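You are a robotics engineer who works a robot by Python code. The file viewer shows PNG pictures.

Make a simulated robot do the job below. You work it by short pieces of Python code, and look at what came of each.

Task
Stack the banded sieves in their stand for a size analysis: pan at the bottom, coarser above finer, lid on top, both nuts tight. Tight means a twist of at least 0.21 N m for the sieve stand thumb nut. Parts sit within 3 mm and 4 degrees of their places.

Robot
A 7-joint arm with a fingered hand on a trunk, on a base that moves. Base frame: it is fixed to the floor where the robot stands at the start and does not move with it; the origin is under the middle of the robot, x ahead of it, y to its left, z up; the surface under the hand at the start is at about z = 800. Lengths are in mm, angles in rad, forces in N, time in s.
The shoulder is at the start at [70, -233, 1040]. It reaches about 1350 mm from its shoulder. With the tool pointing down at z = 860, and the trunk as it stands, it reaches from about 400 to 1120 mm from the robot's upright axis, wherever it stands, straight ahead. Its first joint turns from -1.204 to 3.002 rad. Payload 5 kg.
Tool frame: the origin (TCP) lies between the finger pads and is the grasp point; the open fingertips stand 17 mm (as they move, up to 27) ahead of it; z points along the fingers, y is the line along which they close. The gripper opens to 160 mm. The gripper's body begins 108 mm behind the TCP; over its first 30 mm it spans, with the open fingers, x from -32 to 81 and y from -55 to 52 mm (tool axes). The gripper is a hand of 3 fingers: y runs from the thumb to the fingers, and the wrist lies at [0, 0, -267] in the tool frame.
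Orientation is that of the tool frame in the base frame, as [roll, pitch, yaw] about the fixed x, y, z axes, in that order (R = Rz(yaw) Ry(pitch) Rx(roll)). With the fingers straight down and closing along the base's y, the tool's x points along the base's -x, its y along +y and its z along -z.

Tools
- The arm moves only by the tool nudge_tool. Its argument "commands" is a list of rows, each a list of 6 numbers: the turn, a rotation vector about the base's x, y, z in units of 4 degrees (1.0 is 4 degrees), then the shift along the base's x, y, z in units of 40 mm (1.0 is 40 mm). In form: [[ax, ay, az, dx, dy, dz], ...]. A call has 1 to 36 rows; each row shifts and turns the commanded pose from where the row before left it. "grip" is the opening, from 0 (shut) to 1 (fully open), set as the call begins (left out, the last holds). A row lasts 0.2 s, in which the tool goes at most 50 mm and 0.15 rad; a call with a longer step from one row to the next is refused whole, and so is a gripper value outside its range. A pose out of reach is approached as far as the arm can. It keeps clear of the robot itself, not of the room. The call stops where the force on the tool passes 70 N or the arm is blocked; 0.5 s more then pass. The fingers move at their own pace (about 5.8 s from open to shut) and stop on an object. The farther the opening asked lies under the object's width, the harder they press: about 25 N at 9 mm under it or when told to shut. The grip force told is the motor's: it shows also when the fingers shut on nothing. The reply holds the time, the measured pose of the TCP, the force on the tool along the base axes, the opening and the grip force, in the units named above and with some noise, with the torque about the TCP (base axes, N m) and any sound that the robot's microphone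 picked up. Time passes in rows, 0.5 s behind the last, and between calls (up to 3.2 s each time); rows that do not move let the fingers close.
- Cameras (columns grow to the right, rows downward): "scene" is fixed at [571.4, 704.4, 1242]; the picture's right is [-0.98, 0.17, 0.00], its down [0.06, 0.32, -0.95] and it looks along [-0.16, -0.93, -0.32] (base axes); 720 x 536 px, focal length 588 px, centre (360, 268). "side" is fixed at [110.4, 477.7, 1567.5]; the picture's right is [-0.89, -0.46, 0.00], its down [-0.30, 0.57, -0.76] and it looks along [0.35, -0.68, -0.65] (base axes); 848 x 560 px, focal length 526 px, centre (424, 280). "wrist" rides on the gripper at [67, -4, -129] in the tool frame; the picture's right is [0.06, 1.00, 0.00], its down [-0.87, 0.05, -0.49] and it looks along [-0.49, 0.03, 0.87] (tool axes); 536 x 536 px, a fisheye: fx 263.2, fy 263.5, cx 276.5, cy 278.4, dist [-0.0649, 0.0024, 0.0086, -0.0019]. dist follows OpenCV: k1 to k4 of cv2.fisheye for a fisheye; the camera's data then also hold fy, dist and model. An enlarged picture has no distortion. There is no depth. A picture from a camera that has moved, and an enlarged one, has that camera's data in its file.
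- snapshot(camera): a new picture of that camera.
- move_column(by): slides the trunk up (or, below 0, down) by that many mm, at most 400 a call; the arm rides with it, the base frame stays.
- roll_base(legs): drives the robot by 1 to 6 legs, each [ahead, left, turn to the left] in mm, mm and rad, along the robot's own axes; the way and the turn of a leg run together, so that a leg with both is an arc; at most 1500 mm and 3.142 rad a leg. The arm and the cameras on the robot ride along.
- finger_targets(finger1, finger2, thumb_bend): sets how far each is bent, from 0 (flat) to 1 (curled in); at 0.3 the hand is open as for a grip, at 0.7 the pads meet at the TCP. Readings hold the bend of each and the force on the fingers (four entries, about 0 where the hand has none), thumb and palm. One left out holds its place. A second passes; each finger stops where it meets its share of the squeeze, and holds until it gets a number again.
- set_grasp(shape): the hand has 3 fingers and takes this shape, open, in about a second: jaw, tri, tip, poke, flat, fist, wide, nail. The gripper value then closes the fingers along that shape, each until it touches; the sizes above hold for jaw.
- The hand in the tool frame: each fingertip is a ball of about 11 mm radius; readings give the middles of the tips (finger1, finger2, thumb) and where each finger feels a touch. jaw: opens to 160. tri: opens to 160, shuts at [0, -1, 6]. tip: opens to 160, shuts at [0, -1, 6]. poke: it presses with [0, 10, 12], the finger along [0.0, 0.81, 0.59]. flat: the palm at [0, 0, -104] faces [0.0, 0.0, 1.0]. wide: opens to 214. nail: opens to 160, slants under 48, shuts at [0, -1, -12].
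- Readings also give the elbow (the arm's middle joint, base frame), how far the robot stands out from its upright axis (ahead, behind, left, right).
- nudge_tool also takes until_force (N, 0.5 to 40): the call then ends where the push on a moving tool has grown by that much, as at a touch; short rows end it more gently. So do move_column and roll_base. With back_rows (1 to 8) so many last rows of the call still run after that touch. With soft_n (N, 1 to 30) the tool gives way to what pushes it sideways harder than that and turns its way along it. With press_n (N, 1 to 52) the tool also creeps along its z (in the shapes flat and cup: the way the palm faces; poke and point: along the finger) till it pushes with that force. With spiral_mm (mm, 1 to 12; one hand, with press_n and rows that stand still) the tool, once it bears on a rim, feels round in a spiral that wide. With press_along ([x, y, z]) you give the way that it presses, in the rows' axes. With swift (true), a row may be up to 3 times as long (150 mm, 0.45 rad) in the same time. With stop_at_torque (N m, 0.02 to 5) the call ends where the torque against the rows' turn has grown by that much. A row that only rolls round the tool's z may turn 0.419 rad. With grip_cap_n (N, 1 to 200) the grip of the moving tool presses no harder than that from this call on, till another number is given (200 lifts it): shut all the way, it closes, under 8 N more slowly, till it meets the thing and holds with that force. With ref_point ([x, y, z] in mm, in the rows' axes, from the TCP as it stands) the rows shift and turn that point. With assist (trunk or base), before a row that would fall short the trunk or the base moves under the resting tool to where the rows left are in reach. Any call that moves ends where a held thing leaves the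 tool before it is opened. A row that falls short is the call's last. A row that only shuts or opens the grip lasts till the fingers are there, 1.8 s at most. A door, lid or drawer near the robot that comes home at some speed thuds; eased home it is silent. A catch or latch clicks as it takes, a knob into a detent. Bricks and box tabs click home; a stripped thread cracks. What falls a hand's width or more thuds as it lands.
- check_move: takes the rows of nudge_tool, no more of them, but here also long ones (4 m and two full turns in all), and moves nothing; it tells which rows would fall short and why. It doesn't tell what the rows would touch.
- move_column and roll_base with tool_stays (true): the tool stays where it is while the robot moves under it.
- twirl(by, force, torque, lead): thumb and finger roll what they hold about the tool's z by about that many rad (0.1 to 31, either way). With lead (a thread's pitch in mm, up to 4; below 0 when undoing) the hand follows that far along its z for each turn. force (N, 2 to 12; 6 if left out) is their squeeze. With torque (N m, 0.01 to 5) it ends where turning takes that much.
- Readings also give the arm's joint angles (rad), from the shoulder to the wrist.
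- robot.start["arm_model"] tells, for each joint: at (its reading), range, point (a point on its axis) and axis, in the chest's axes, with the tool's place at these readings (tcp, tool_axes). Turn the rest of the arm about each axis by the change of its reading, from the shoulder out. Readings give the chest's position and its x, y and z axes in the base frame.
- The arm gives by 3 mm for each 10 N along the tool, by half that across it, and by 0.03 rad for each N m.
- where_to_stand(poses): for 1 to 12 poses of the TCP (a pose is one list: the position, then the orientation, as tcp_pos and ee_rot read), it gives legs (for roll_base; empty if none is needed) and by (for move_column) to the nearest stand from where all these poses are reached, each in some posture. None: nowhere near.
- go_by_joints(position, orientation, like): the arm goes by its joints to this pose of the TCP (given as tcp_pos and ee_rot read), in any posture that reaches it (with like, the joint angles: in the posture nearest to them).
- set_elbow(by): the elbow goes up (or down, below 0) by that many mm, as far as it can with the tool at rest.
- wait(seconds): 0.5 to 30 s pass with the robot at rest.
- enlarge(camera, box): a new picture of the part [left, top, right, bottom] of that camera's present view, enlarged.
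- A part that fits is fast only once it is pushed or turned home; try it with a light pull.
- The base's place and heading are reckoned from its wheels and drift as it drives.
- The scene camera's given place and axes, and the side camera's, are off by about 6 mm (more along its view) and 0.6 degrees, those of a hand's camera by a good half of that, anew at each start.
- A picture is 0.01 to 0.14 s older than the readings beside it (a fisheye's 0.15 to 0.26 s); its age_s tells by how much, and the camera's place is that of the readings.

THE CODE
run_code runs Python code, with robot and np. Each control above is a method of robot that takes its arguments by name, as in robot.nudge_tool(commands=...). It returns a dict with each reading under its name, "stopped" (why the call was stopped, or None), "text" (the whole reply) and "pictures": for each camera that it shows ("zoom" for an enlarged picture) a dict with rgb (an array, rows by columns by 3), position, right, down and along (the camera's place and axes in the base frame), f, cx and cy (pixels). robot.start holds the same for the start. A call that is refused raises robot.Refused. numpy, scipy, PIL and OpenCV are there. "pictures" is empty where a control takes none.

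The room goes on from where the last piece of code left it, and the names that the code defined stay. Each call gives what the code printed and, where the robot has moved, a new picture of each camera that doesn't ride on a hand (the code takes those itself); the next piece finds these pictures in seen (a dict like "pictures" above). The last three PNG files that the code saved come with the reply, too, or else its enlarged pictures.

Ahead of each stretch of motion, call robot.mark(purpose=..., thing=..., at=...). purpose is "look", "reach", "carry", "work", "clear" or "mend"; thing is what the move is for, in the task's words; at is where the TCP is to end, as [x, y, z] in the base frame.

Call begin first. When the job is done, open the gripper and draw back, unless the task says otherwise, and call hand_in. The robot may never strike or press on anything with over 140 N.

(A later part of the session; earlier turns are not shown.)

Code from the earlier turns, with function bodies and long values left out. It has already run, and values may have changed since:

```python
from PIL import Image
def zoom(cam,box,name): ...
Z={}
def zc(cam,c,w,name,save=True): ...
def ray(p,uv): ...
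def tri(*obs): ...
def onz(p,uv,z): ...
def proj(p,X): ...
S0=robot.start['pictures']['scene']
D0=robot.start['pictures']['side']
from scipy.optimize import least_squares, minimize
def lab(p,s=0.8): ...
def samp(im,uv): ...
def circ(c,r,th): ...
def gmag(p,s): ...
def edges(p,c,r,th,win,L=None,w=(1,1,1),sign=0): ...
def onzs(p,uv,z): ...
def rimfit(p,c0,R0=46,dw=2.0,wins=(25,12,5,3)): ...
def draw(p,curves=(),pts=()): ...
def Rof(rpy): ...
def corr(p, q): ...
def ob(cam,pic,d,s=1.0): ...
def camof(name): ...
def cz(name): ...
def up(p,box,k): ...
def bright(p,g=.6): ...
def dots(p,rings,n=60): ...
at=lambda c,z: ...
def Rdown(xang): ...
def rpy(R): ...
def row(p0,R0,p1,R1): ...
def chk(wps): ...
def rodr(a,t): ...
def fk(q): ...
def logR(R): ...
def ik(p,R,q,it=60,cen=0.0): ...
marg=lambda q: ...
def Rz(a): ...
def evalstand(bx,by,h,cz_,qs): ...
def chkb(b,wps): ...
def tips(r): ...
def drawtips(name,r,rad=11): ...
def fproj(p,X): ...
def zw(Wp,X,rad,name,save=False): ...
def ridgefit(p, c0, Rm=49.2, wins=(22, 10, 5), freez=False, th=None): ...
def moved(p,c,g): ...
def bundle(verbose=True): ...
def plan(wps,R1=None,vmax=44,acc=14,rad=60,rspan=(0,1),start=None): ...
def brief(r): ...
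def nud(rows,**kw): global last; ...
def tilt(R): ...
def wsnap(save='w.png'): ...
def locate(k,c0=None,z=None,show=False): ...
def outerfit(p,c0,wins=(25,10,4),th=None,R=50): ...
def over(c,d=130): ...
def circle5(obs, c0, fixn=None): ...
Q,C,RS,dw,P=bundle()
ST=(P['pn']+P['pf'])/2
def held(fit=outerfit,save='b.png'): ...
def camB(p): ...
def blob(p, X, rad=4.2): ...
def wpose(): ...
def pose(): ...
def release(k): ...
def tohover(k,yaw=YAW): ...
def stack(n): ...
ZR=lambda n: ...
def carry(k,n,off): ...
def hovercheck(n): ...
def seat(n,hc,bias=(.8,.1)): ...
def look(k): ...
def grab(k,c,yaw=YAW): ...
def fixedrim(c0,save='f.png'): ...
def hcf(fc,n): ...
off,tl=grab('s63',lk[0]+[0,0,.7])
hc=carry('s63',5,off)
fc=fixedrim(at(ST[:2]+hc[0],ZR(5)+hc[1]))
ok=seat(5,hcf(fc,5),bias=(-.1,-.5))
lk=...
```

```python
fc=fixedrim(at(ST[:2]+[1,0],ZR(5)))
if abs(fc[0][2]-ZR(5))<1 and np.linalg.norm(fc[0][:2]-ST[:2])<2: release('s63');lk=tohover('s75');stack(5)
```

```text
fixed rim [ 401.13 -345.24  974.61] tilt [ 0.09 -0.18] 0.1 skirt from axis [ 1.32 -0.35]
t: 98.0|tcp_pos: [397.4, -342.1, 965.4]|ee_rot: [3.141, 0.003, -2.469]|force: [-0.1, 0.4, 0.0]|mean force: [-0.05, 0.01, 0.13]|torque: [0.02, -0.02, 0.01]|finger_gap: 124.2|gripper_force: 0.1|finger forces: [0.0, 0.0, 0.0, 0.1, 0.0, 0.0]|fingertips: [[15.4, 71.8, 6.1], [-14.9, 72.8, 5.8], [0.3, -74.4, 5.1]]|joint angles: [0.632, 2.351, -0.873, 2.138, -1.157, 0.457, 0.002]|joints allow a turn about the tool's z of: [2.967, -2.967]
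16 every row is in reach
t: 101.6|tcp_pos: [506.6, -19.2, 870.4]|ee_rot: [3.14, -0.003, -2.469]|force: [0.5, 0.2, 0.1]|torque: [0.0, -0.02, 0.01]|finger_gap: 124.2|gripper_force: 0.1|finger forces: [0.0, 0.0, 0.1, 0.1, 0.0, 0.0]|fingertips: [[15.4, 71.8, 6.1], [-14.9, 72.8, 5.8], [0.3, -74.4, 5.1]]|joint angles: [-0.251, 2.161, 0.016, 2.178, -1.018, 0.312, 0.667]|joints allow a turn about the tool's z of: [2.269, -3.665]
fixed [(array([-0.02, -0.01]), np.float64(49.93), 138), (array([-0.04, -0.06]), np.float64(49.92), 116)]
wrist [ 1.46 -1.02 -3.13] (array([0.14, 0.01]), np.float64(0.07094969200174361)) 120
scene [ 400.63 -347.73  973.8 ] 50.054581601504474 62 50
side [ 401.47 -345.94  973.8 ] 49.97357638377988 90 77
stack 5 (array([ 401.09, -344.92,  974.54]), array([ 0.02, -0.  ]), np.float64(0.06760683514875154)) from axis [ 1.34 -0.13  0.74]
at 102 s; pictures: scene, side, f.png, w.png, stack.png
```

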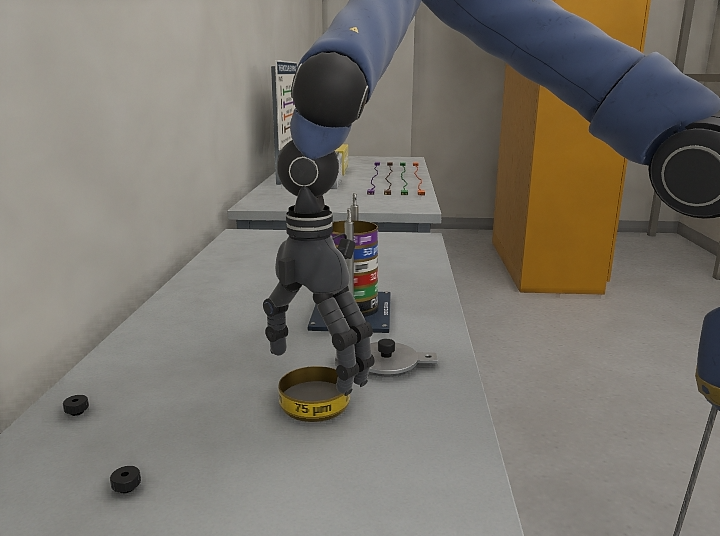

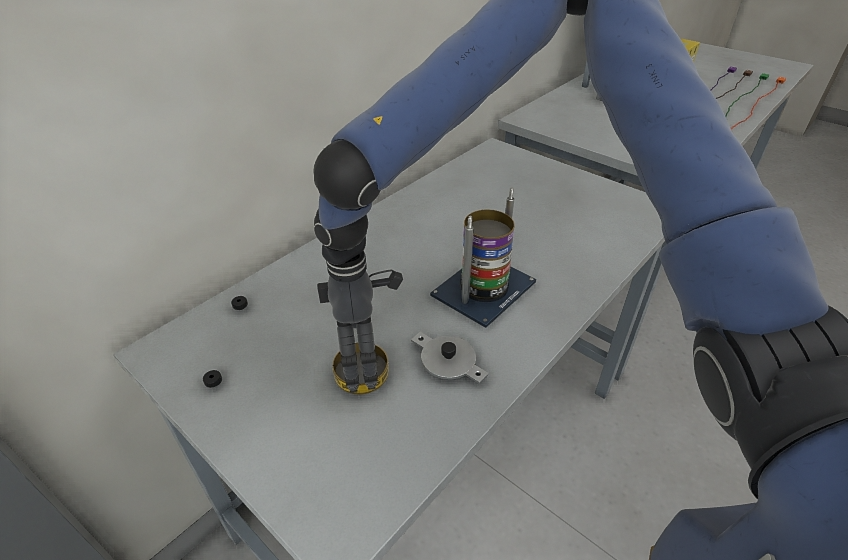

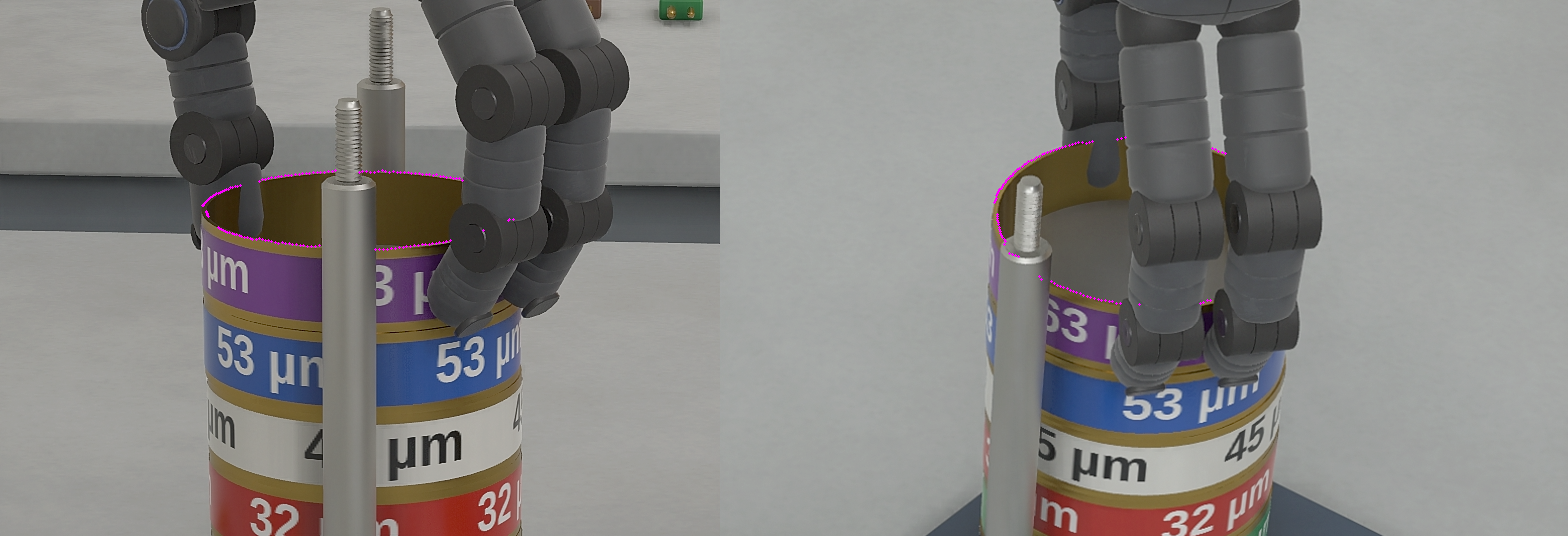

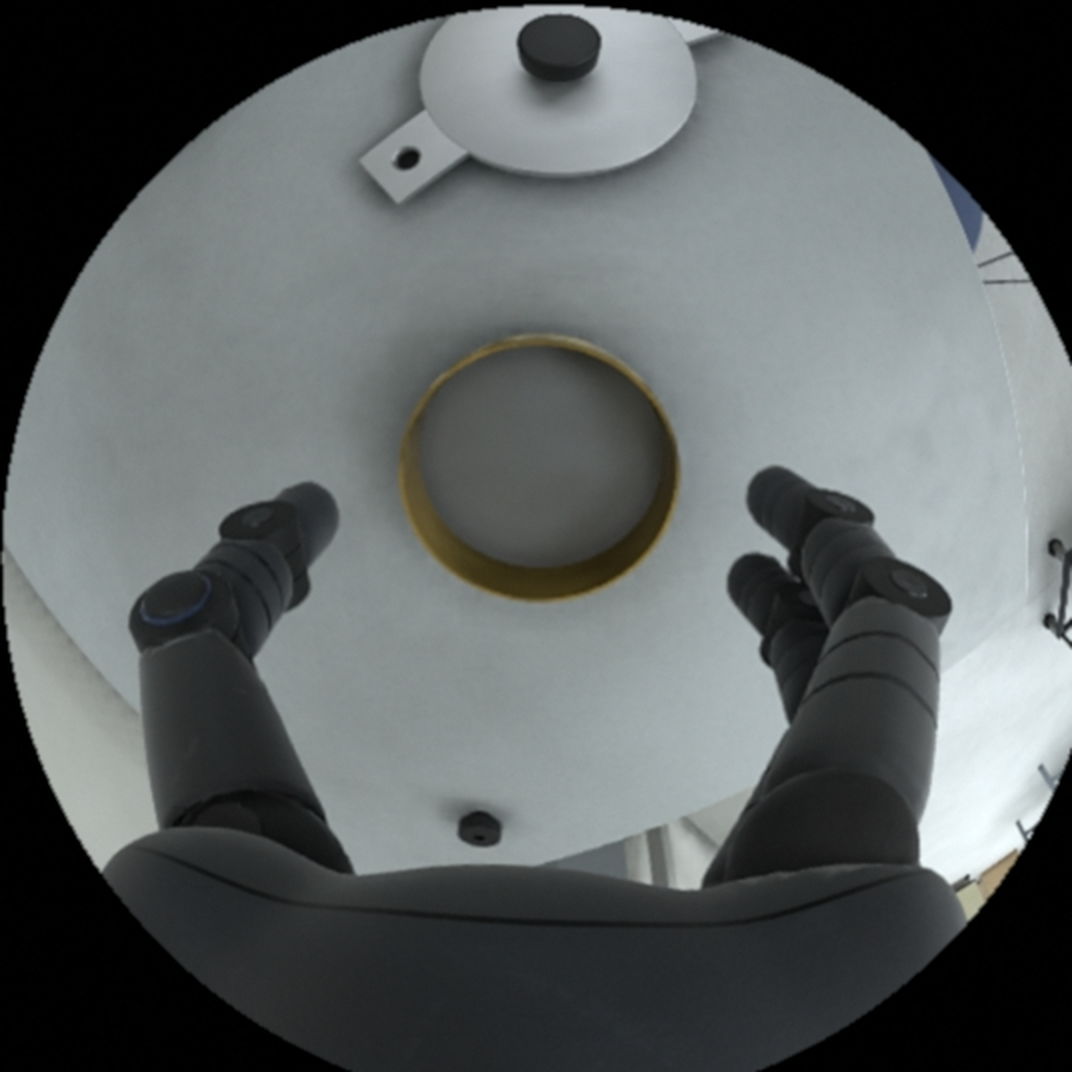

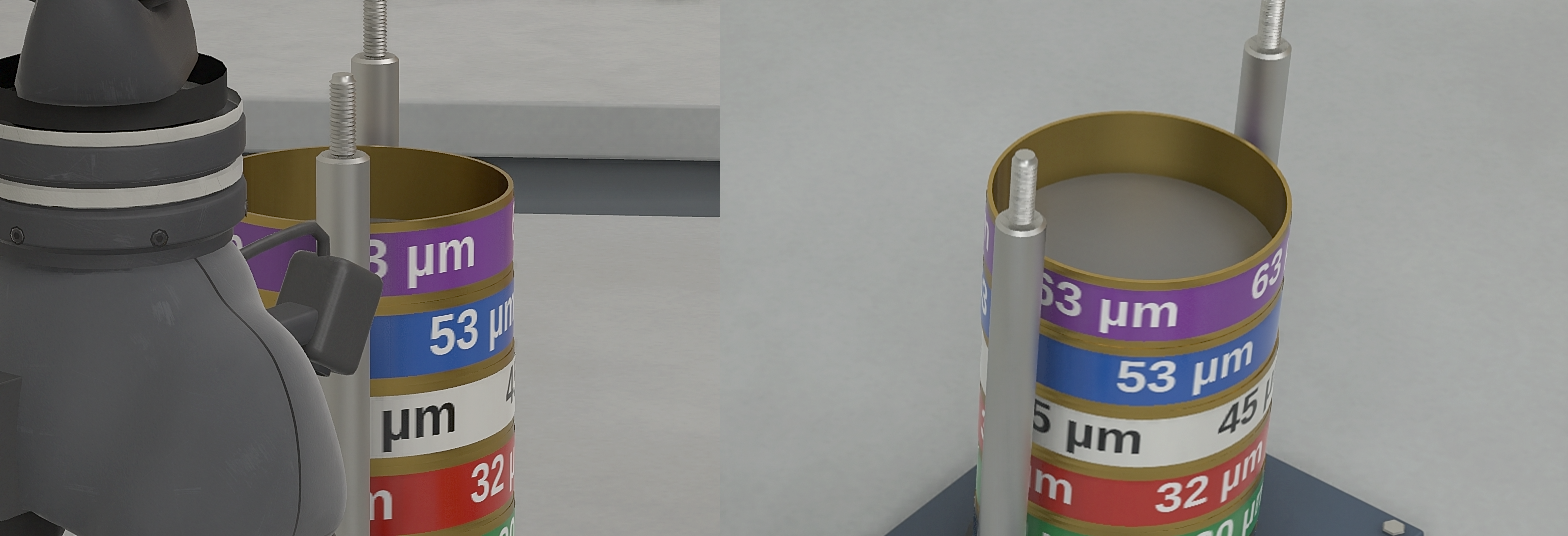

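```python
W=wsnap(None);zw(W,P['h1'],25,'h1_w9')
off,tl=grab('s75',lk[0]+[0,0,1.2]);hc=carry('s75',6,off)
fc=fixedrim(at(ST[:2]+hc[0],ZR(6)+hc[1]))
LC=(P['h1']+P['h2'])/2
p=bright(up(cz('lid_sc'),[30,150,700,430],2),.55)
a=dots(p,[(at(LC,814.5),51),(at(LC,838),13),(at(LC,824),13.5),(at(LC,808.5),51),(at(LC,801.7),46),(at(LC,814.5),9),(P['h1'],5.3),(P['h2'],5.3),(P['h1']-[0,0,1],4.4),(P['h2']-[0,0,1],4.4)],40)
Image.fromarray(np.hstack([a[:536],bright(Z['h1_w9'])['rgb']])).save('lid.png')
```

```text
t: 103.0|tcp_pos: [504.7, -17.6, 826.1]|ee_rot: [-3.139, 0.001, -2.469]|force: [0.6, -0.8, 0.6]|torque: [0.0, 0.05, 0.02]|finger_gap: 124.2|gripper_force: 0.1|finger forces: [0.0, 0.1, 0.0, 0.0, 0.0, 0.0]|fingertips: [[15.4, 71.8, 6.1], [-14.9, 72.8, 5.8], [0.3, -74.4, 5.1]]|joint angles: [-0.333, 2.135, 0.021, 2.182, -0.981, 0.23, 0.675]|joints allow a turn about the tool's z of: [2.269, -3.665]
t: 104.4|tcp_pos: [505.0, -17.4, 826.1]|ee_rot: [-3.137, 0.003, -2.469]|force: [-0.4, -0.2, -0.4]|mean force: [-0.02, 0.15, -0.17]|torque: [-0.04, -0.02, 0.02]|finger_gap: 90.0|gripper_force: 11.5|finger forces: [6.3, 6.2, 0.0, 0.0, 11.9, 0.0]|fingertips: [[15.3, 53.5, 6.5], [-14.7, 51.3, 5.3], [-0.5, -60.3, 5.8]]|touch: [[13.8, 45.0, 5.4], [-13.2, 44.4, 6.0], [2.9, -53.0, 5.0]]|joint angles: [-0.333, 2.135, 0.023, 2.182, -0.981, 0.229, 0.675]|joints allow a turn about the tool's z of: [2.269, -3.665]
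held (array([508.91, -19.84, 831.38]), array([-0.09,  0.19]), np.float64(0.0627849041108064)) n 111 in tool [-0.73 -3.77 -5.96]
17 every row is in reach
t: 108.8|tcp_pos: [396.0, -343.7, 1010.1]|ee_rot: [3.138, 0.001, -2.478]|force: [-1.1, 0.4, -2.2]|torque: [0.01, 0.03, -0.01]|finger_gap: 89.9|gripper_force: 11.5|finger forces: [6.3, 6.2, 0.1, 0.0, 12.2, 0.0]|fingertips: [[15.3, 53.5, 6.5], [-14.7, 51.3, 5.3], [0.3, -61.8, 4.9]]|touch: [[13.7, 44.8, 6.7], [-13.2, 43.6, 5.5], [2.3, -53.0, 3.8]]|joint angles: [0.634, 2.386, -0.806, 2.114, -1.223, 0.529, -0.021]|joints allow a turn about the tool's z of: [2.967, -2.967]
held rim [ 398.11 -346.7  1015.14] tilt [ 0.29 -0.29] 107 bolt offset [ 1.72 -0.86] skirt from axis [-3.53 -0.88] to go 14.636178693797774
fixed rim [ 398.46 -343.46 1016.48] tilt [-0.36  1.02] 0.22 skirt from axis [-1.08  0.74]
at 109 s; pictures: scene, side, b.png, f.png, lid.png
```

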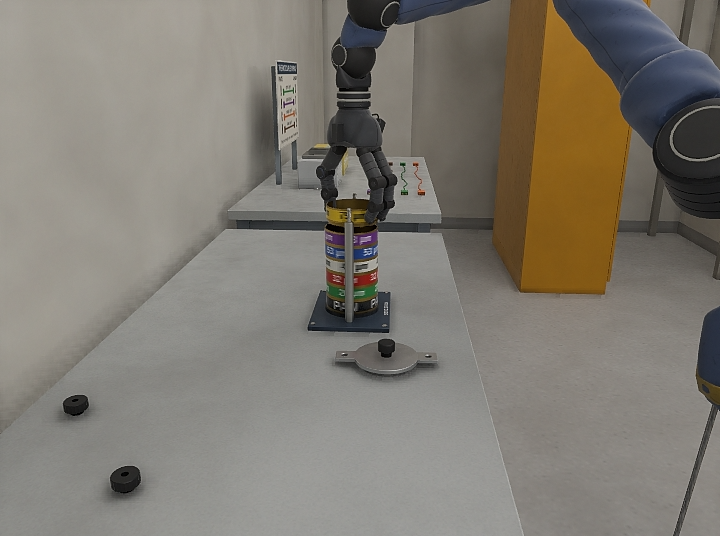

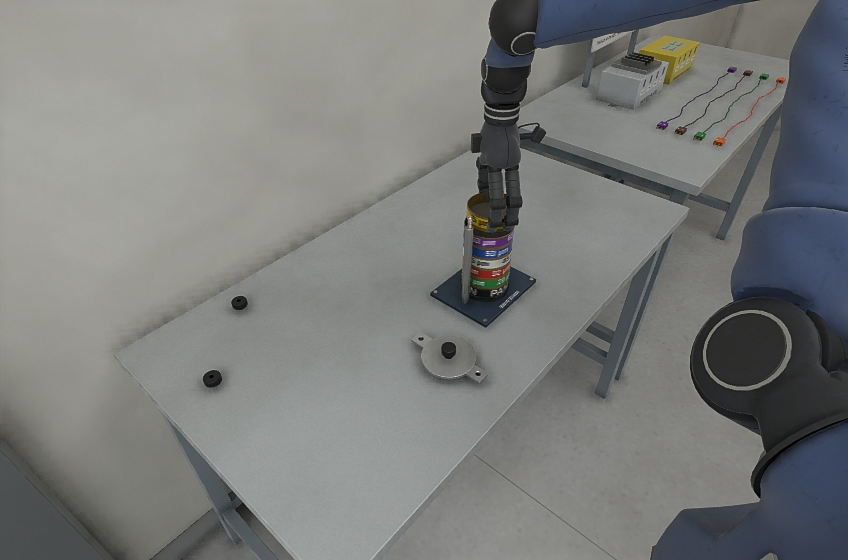

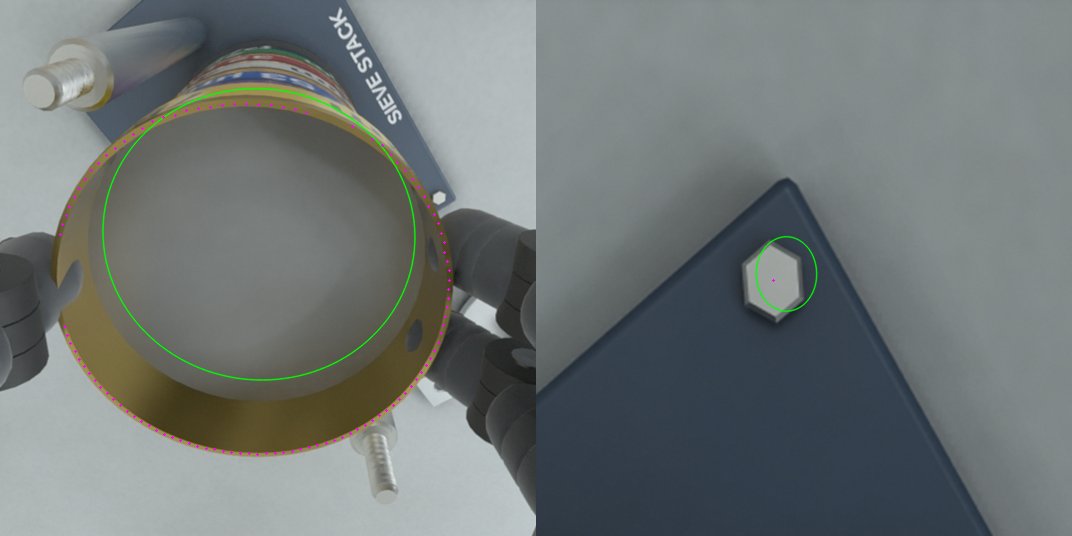

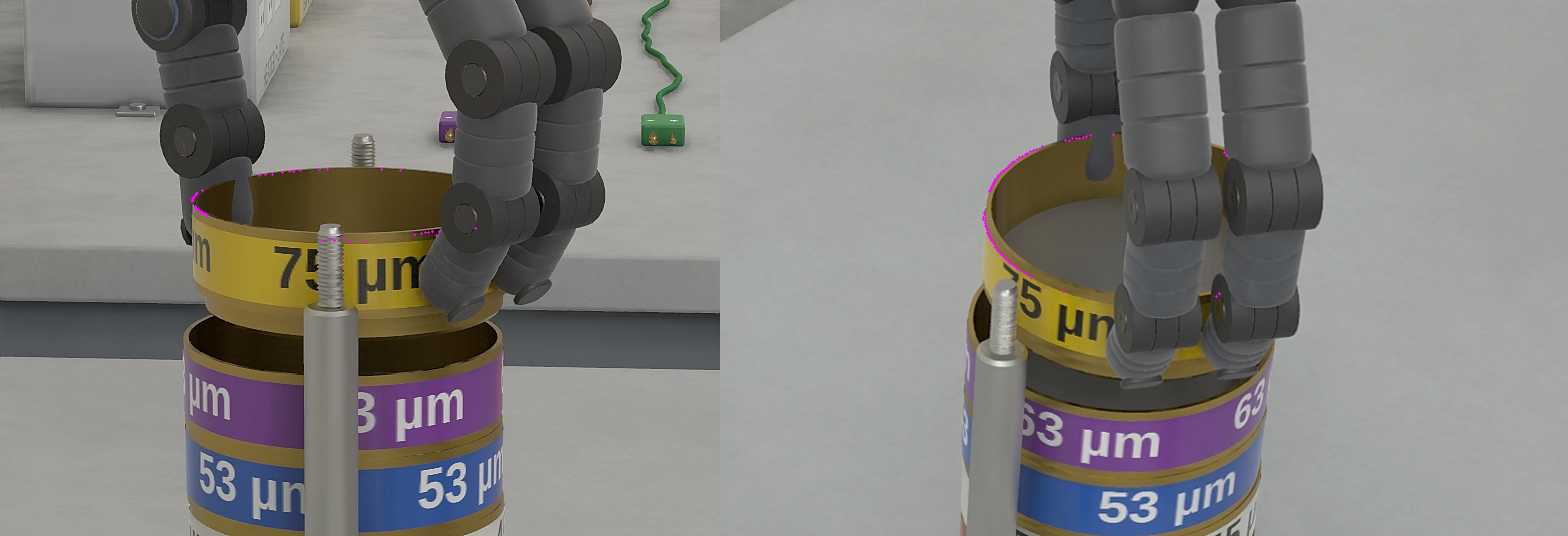

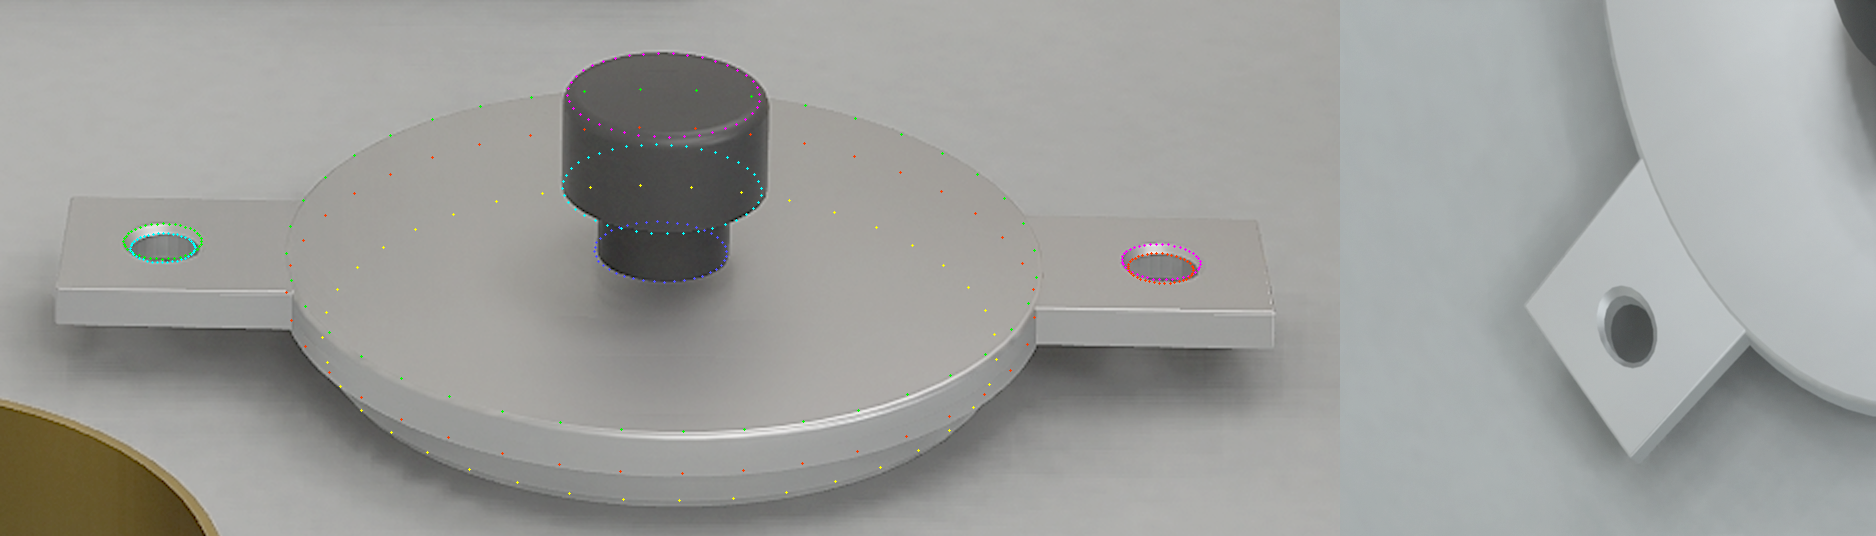

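```python
for g in ([398.3,-346,1016.3],[398.3,-346,1017],[398,-347,1016]):
    fc=fixedrim(np.array(g));fc=fixedrim(fc[0])
```

```text
fixed rim [ 397.47 -346.35 1017.49] tilt [ 0.27 -0.3 ] 0.16 skirt from axis [-2.43 -1.39]
fixed rim [ 397.56 -346.44 1017.46] tilt [ 0.34 -0.35] 0.16 skirt from axis [-2.39 -1.46]
fixed rim [ 397.51 -346.41 1017.48] tilt [ 0.32 -0.32] 0.12 skirt from axis [-2.42 -1.44]
fixed rim [ 397.55 -346.41 1017.47] tilt [ 0.31 -0.35] 0.13 skirt from axis [-2.38 -1.43]
fixed rim [ 397.52 -346.41 1017.47] tilt [ 0.28 -0.32] 0.11 skirt from axis [-2.39 -1.44]
fixed rim [ 397.55 -346.42 1017.47] tilt [ 0.33 -0.35] 0.14 skirt from axis [-2.39 -1.43]
at 109 s; pictures: f.png
```

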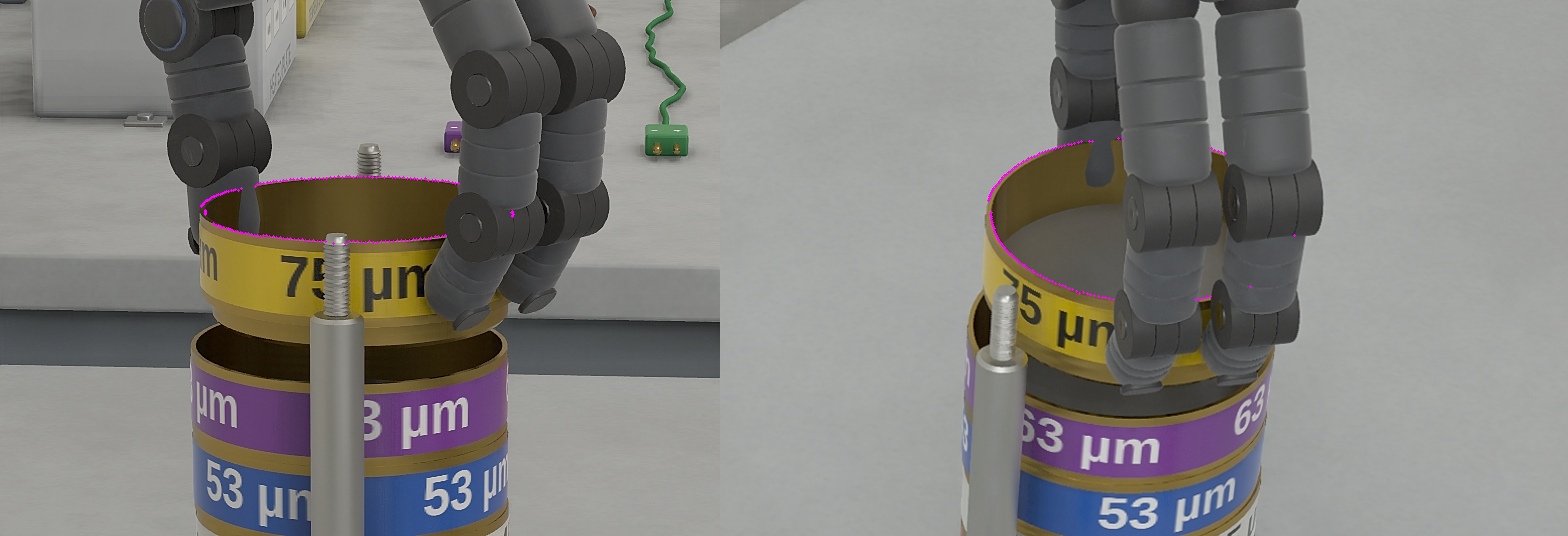

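```python
seat(6,hcf(fc,6),bias=(.3,0))
fc=fixedrim(at(ST[:2]+[.3,0],ZR(6)));fc=fixedrim(fc[0])
LA=np.degrees(np.arctan2(*(P['h2']-P['h1'])[[1,0]]));PA=np.degrees(np.arctan2(*(P['pn']-P['pf'])[[1,0]]));print(LA,PA)
if abs(fc[0][2]-ZR(6))<1 and np.linalg.norm(fc[0][:2]-ST[:2])<1.6:
    release('s75');p0,_=pose();robot.mark(purpose='reach',thing='lid',at=list(at(LC,836)))
    rows=plan([at(p0,1070),at(over(LC,150),1070),at(LC,970),at(LC,875)],Rdown(LA),rad=[28,55,45],acc=12,rspan=(.15,.92))
    t=robot.check_move(commands=rows)['text'].split('\n')[0];print(len(rows),t);assert t.startswith('every')
    # the fingers begin to narrow only once they are above the rim
    zs=np.cumsum(np.array(rows)[:,5]*40);print(zs[:5])
    rowsL=rows
```

```text
t: 111.1|tcp_pos: [398.3, -341.9, 991.8]|ee_rot: [3.14, 0.001, -2.478]|force: [0.6, 0.1, -1.1]|torque: [-0.02, -0.03, 0.0]|finger_gap: 89.5|gripper_force: 12.1|finger forces: [6.1, 5.9, 0.1, 0.0, 11.9, 0.1]|fingertips: [[15.9, 51.7, 6.2], [-14.7, 51.3, 5.3], [0.3, -61.8, 4.9]]|touch: [[13.8, 43.6, 5.7], [-13.3, 43.9, 5.1], [2.1, -52.6, 5.1]]|joint angles: [0.635, 2.363, -0.824, 2.124, -1.21, 0.499, -0.005]|joints allow a turn about the tool's z of: [2.967, -2.967]|stopped in row 9: the force on the tool changed by as much as was asked; the commanded pose now lies on the row's line, as far along as the tool got
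seated rim [ 1.72  1.73 -0.4 ] tilt [ 0.12 -0.12]
fixed rim [ 400.67 -343.99 1000.67] tilt [ 0.2  -0.15] 0.15 skirt from axis [0.8  0.88]
fixed rim [ 400.69 -343.99 1000.67] tilt [ 0.23 -0.17] 0.14 skirt from axis [0.8  0.89]
167.95864495619603 76.54874735666145
t: 112.7|tcp_pos: [398.5, -342.8, 992.6]|ee_rot: [3.138, 0.001, -2.478]|force: [0.5, -0.6, 0.0]|mean force: [0.17, 0.06, -0.26]|torque: [-0.01, 0.0, -0.01]|finger_gap: 124.8|gripper_force: 0.0|finger forces: [0.0, 0.0, 0.1, 0.1, 0.0, 0.0]|fingertips: [[15.3, 73.2, 7.3], [-14.5, 72.5, 6.6], [-0.2, -73.5, 4.0]]|joint angles: [0.635, 2.363, -0.827, 2.122, -1.208, 0.499, -0.007]|joints allow a turn about the tool's z of: [2.967, -2.967]
13 every row is in reach
[ 8.22 28.17 59.78 77.93 77.93]
at 113 s; pictures: scene, side, f.png
```

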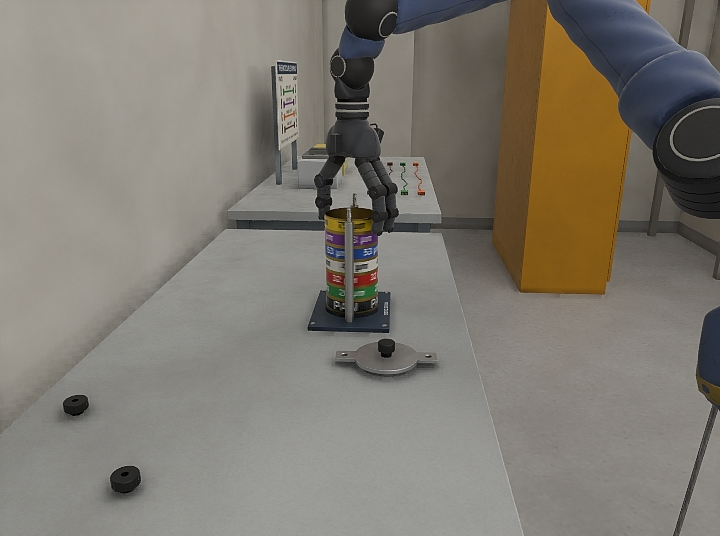

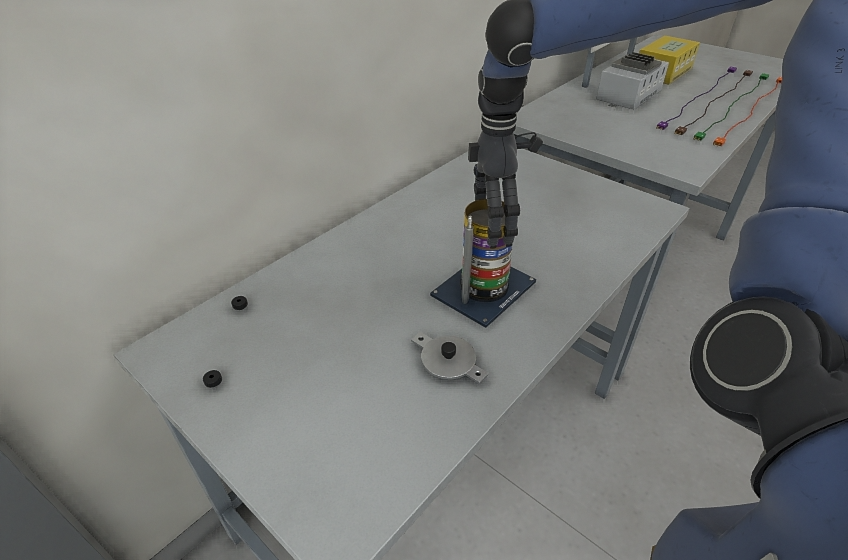

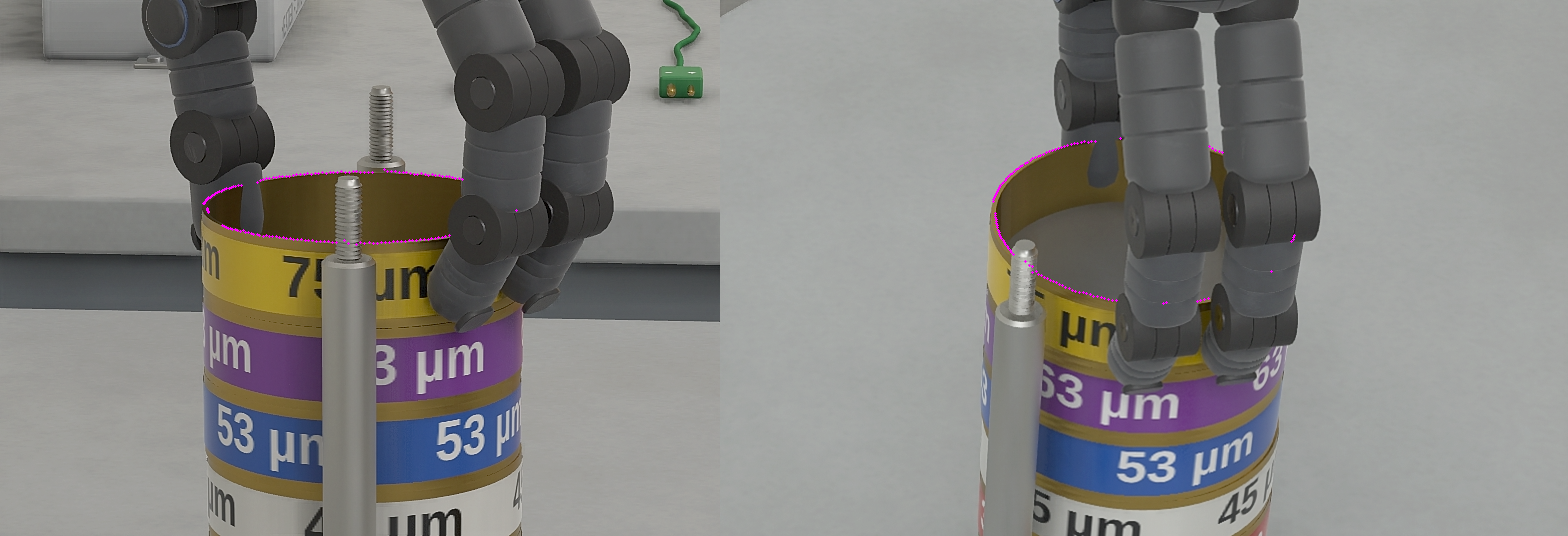

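```python
p0,_=pose()
rows=plan([at(p0,1070),at(over(LC,150),1070),at(LC,970),at(LC,900)],Rdown(LA),rad=[28,55,45],acc=12,rspan=(.17,.95))
r=nud(rows);W=wsnap();stack(6)
ims=[]
for n,X,rad,rr in(('h1',P['h1'],16,5.3),('h2',P['h2'],16,5.3),('kn',at(LC,838),22,13)):
    zw(W,X,rad,n+'_w10');p=cz(n+'_w10');print(n,proj(p,X));ims.append(dots(bright(p,.7),[(X,rr)],30))
Image.fromarray(np.hstack(ims)).save('a.png')
```

```text
t: 115.6|tcp_pos: [378.8, -122.1, 899.6]|ee_rot: [3.139, -0.002, 2.931]|force: [0.2, -0.2, -0.4]|torque: [0.04, 0.01, -0.03]|finger_gap: 124.9|gripper_force: 0.1|finger forces: [0.0, 0.1, 0.0, 0.0, 0.0, 0.0]|fingertips: [[15.3, 73.2, 7.3], [-14.5, 72.5, 6.6], [-0.2, -73.5, 4.0]]|joint angles: [0.356, 2.14, -0.463, 2.424, -1.131, 0.302, 1.459]|joints allow a turn about the tool's z of: [1.571, -4.363]
scene [ 400.19 -347.22  999.8 ] 49.982918081942955 48 44
side [ 400.91 -345.34  999.8 ] 49.970753014090796 61 68
stack 6 (array([ 400.57, -344.37, 1000.47]), array([ 0.  , -0.01]), np.float64(0.0693708758582261)) from axis [0.82 0.41 0.67]
h1 [247.54 247.68]
h2 [240.06 260.94]
kn [241.17 264.96]
at 116 s; pictures: scene, side, w.png, stack.png, a.png
```

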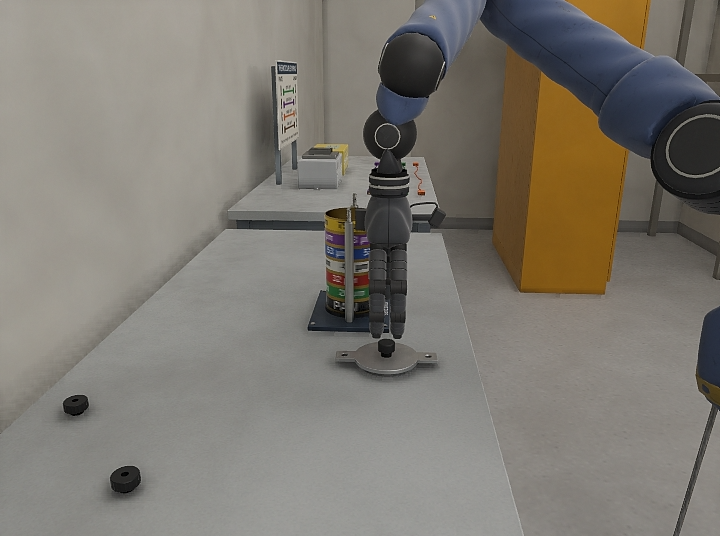

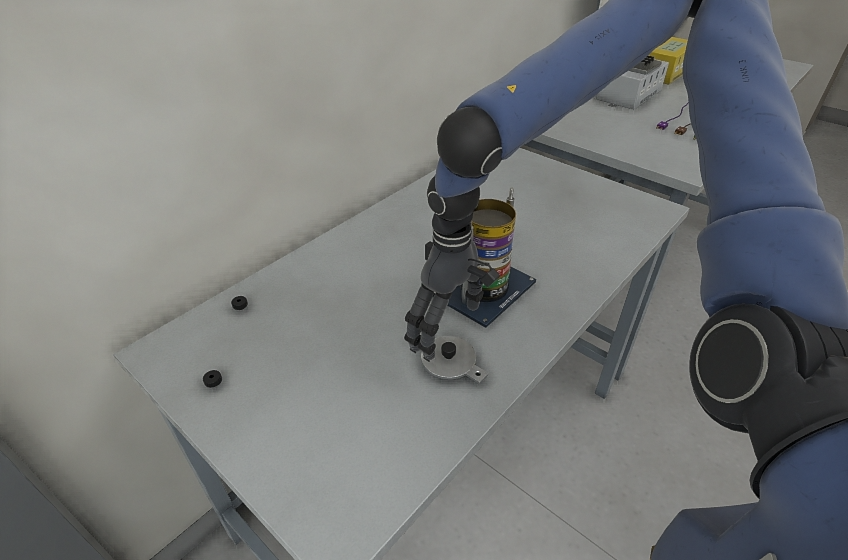

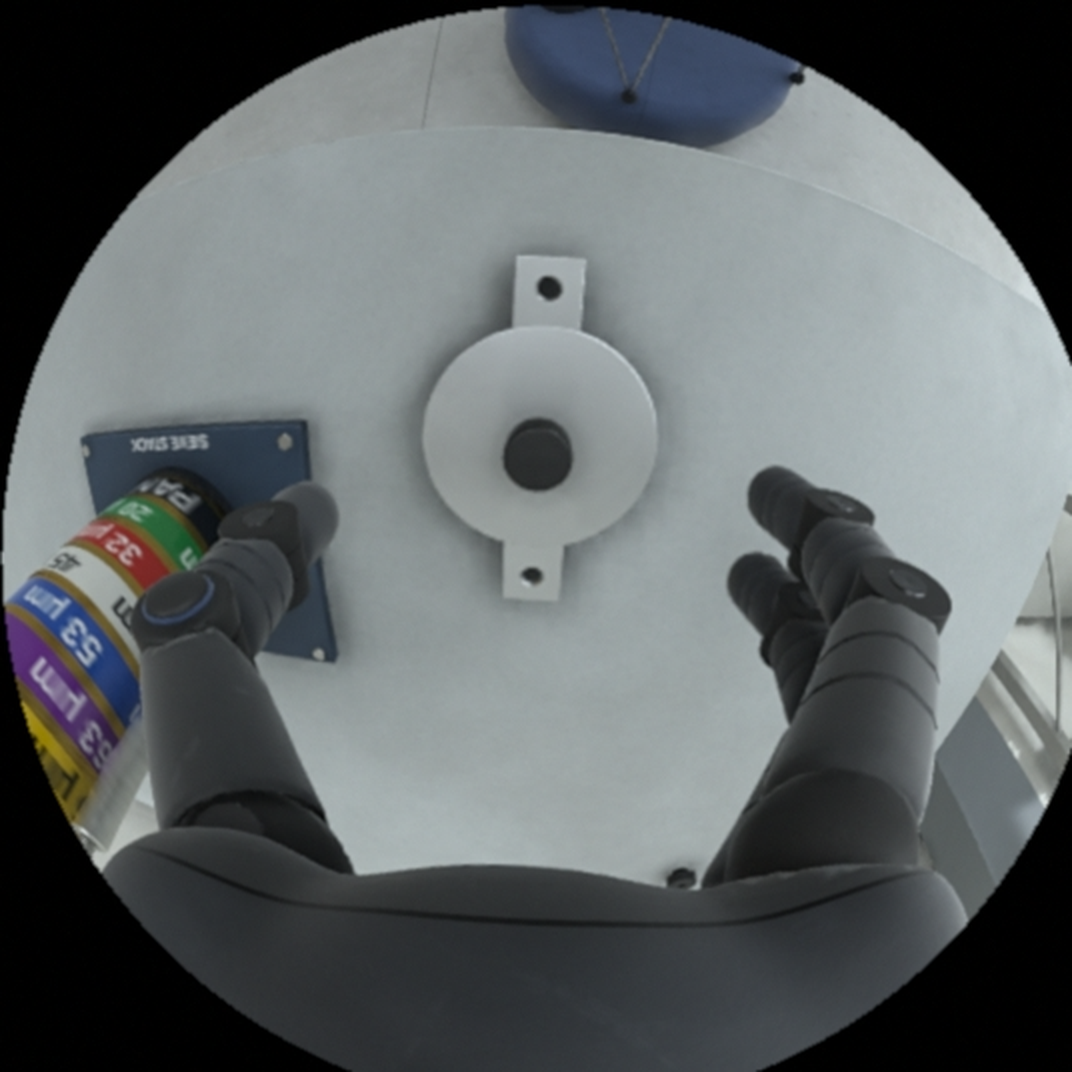

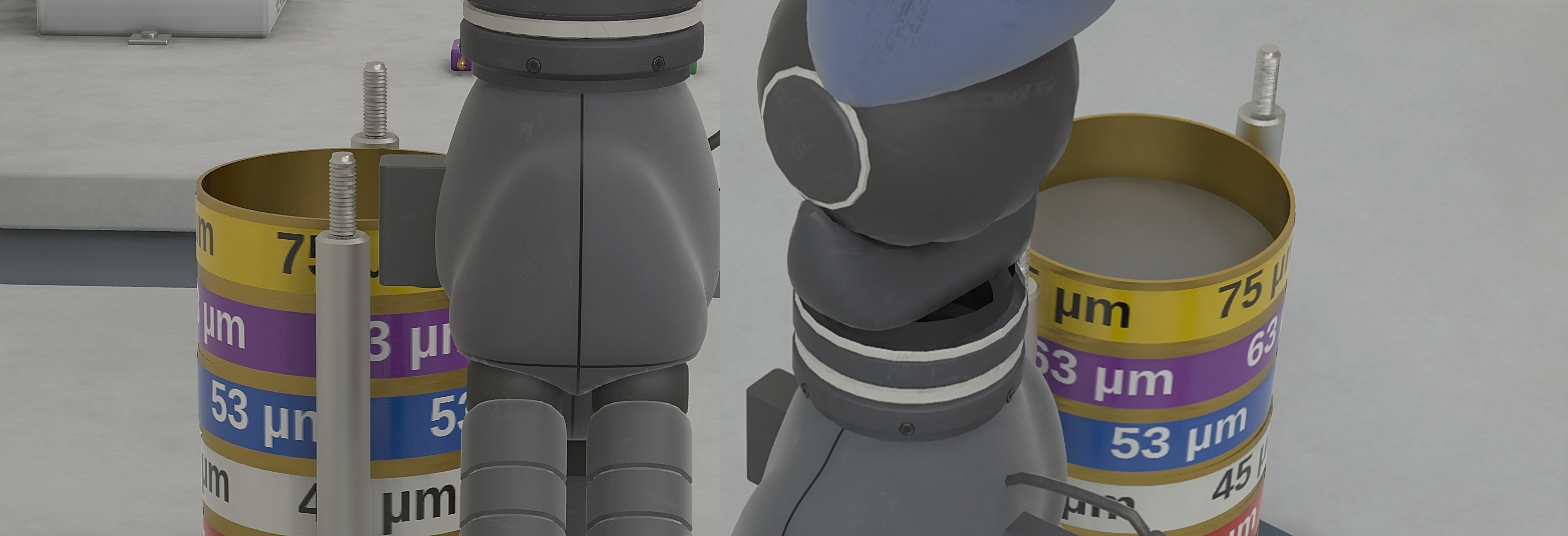

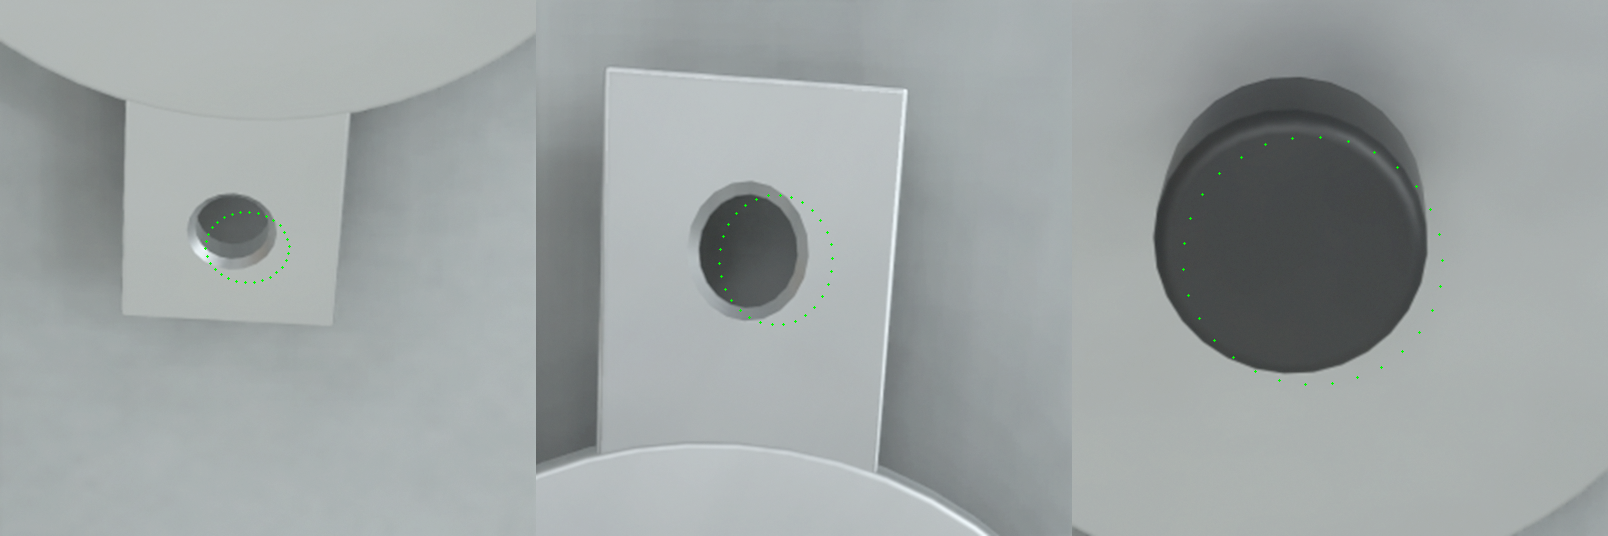

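```python
def pairfit(pa,ua,pb,ub,z0,D):
    z=least_squares(lambda z:np.linalg.norm(onz(pa,ua,z[0])-onz(pb,ub,z[0]))-D,[z0]).x[0];return onz(pa,ua,z),onz(pb,ub,z)
a,b=pairfit(cz('h1_w10'),(232.5,231),cz('h2_w10'),(212,250.5),814,135.9);m=(a+b)/2;print(a,b,m-LC)
tg=.75*m+.25*LC+[0,0,22];print(tg)
r=nud(plan([tg],Rdown(LA),vmax=9,acc=5),grip=.3)
W=wsnap()
zc('scene',proj(S0,tg),120,'a_sc',False);zc('side',proj(D0,tg),130,'a_si',False)
Image.fromarray(np.hstack([drawtips('a_sc',r),drawtips('a_si',r)[:536]])).save('a.png')
```

```text
[ 444.49 -140.75  811.74] [ 311.44 -113.04  811.74] [-1.14 -2.19 -2.77]
[ 378.25 -126.34  834.43]
t: 117.9|tcp_pos: [377.7, -127.7, 835.1]|ee_rot: [3.139, -0.002, 2.933]|force: [-0.1, 0.5, -0.5]|torque: [0.0, -0.03, -0.02]|finger_gap: 47.4|gripper_force: 0.2|finger forces: [0.0, 0.0, 0.0, 0.0, 0.0, 0.1]|fingertips: [[14.8, 33.6, 6.3], [-14.6, 33.5, 5.5], [-0.3, -36.4, 4.8]]|joint angles: [0.325, 2.059, -0.557, 2.424, -1.1, 0.159, 1.449]|joints allow a turn about the tool's z of: [1.571, -4.363]
a_sc [403.65 379.39]
a_sc [290.89 374.41]
a_sc [344.21 259.7 ]
a_si [418.34 365.15]
a_si [337.1  312.16]
a_si [525.76 195.35]
at 118 s; pictures: scene, side, w.png, a.png
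```

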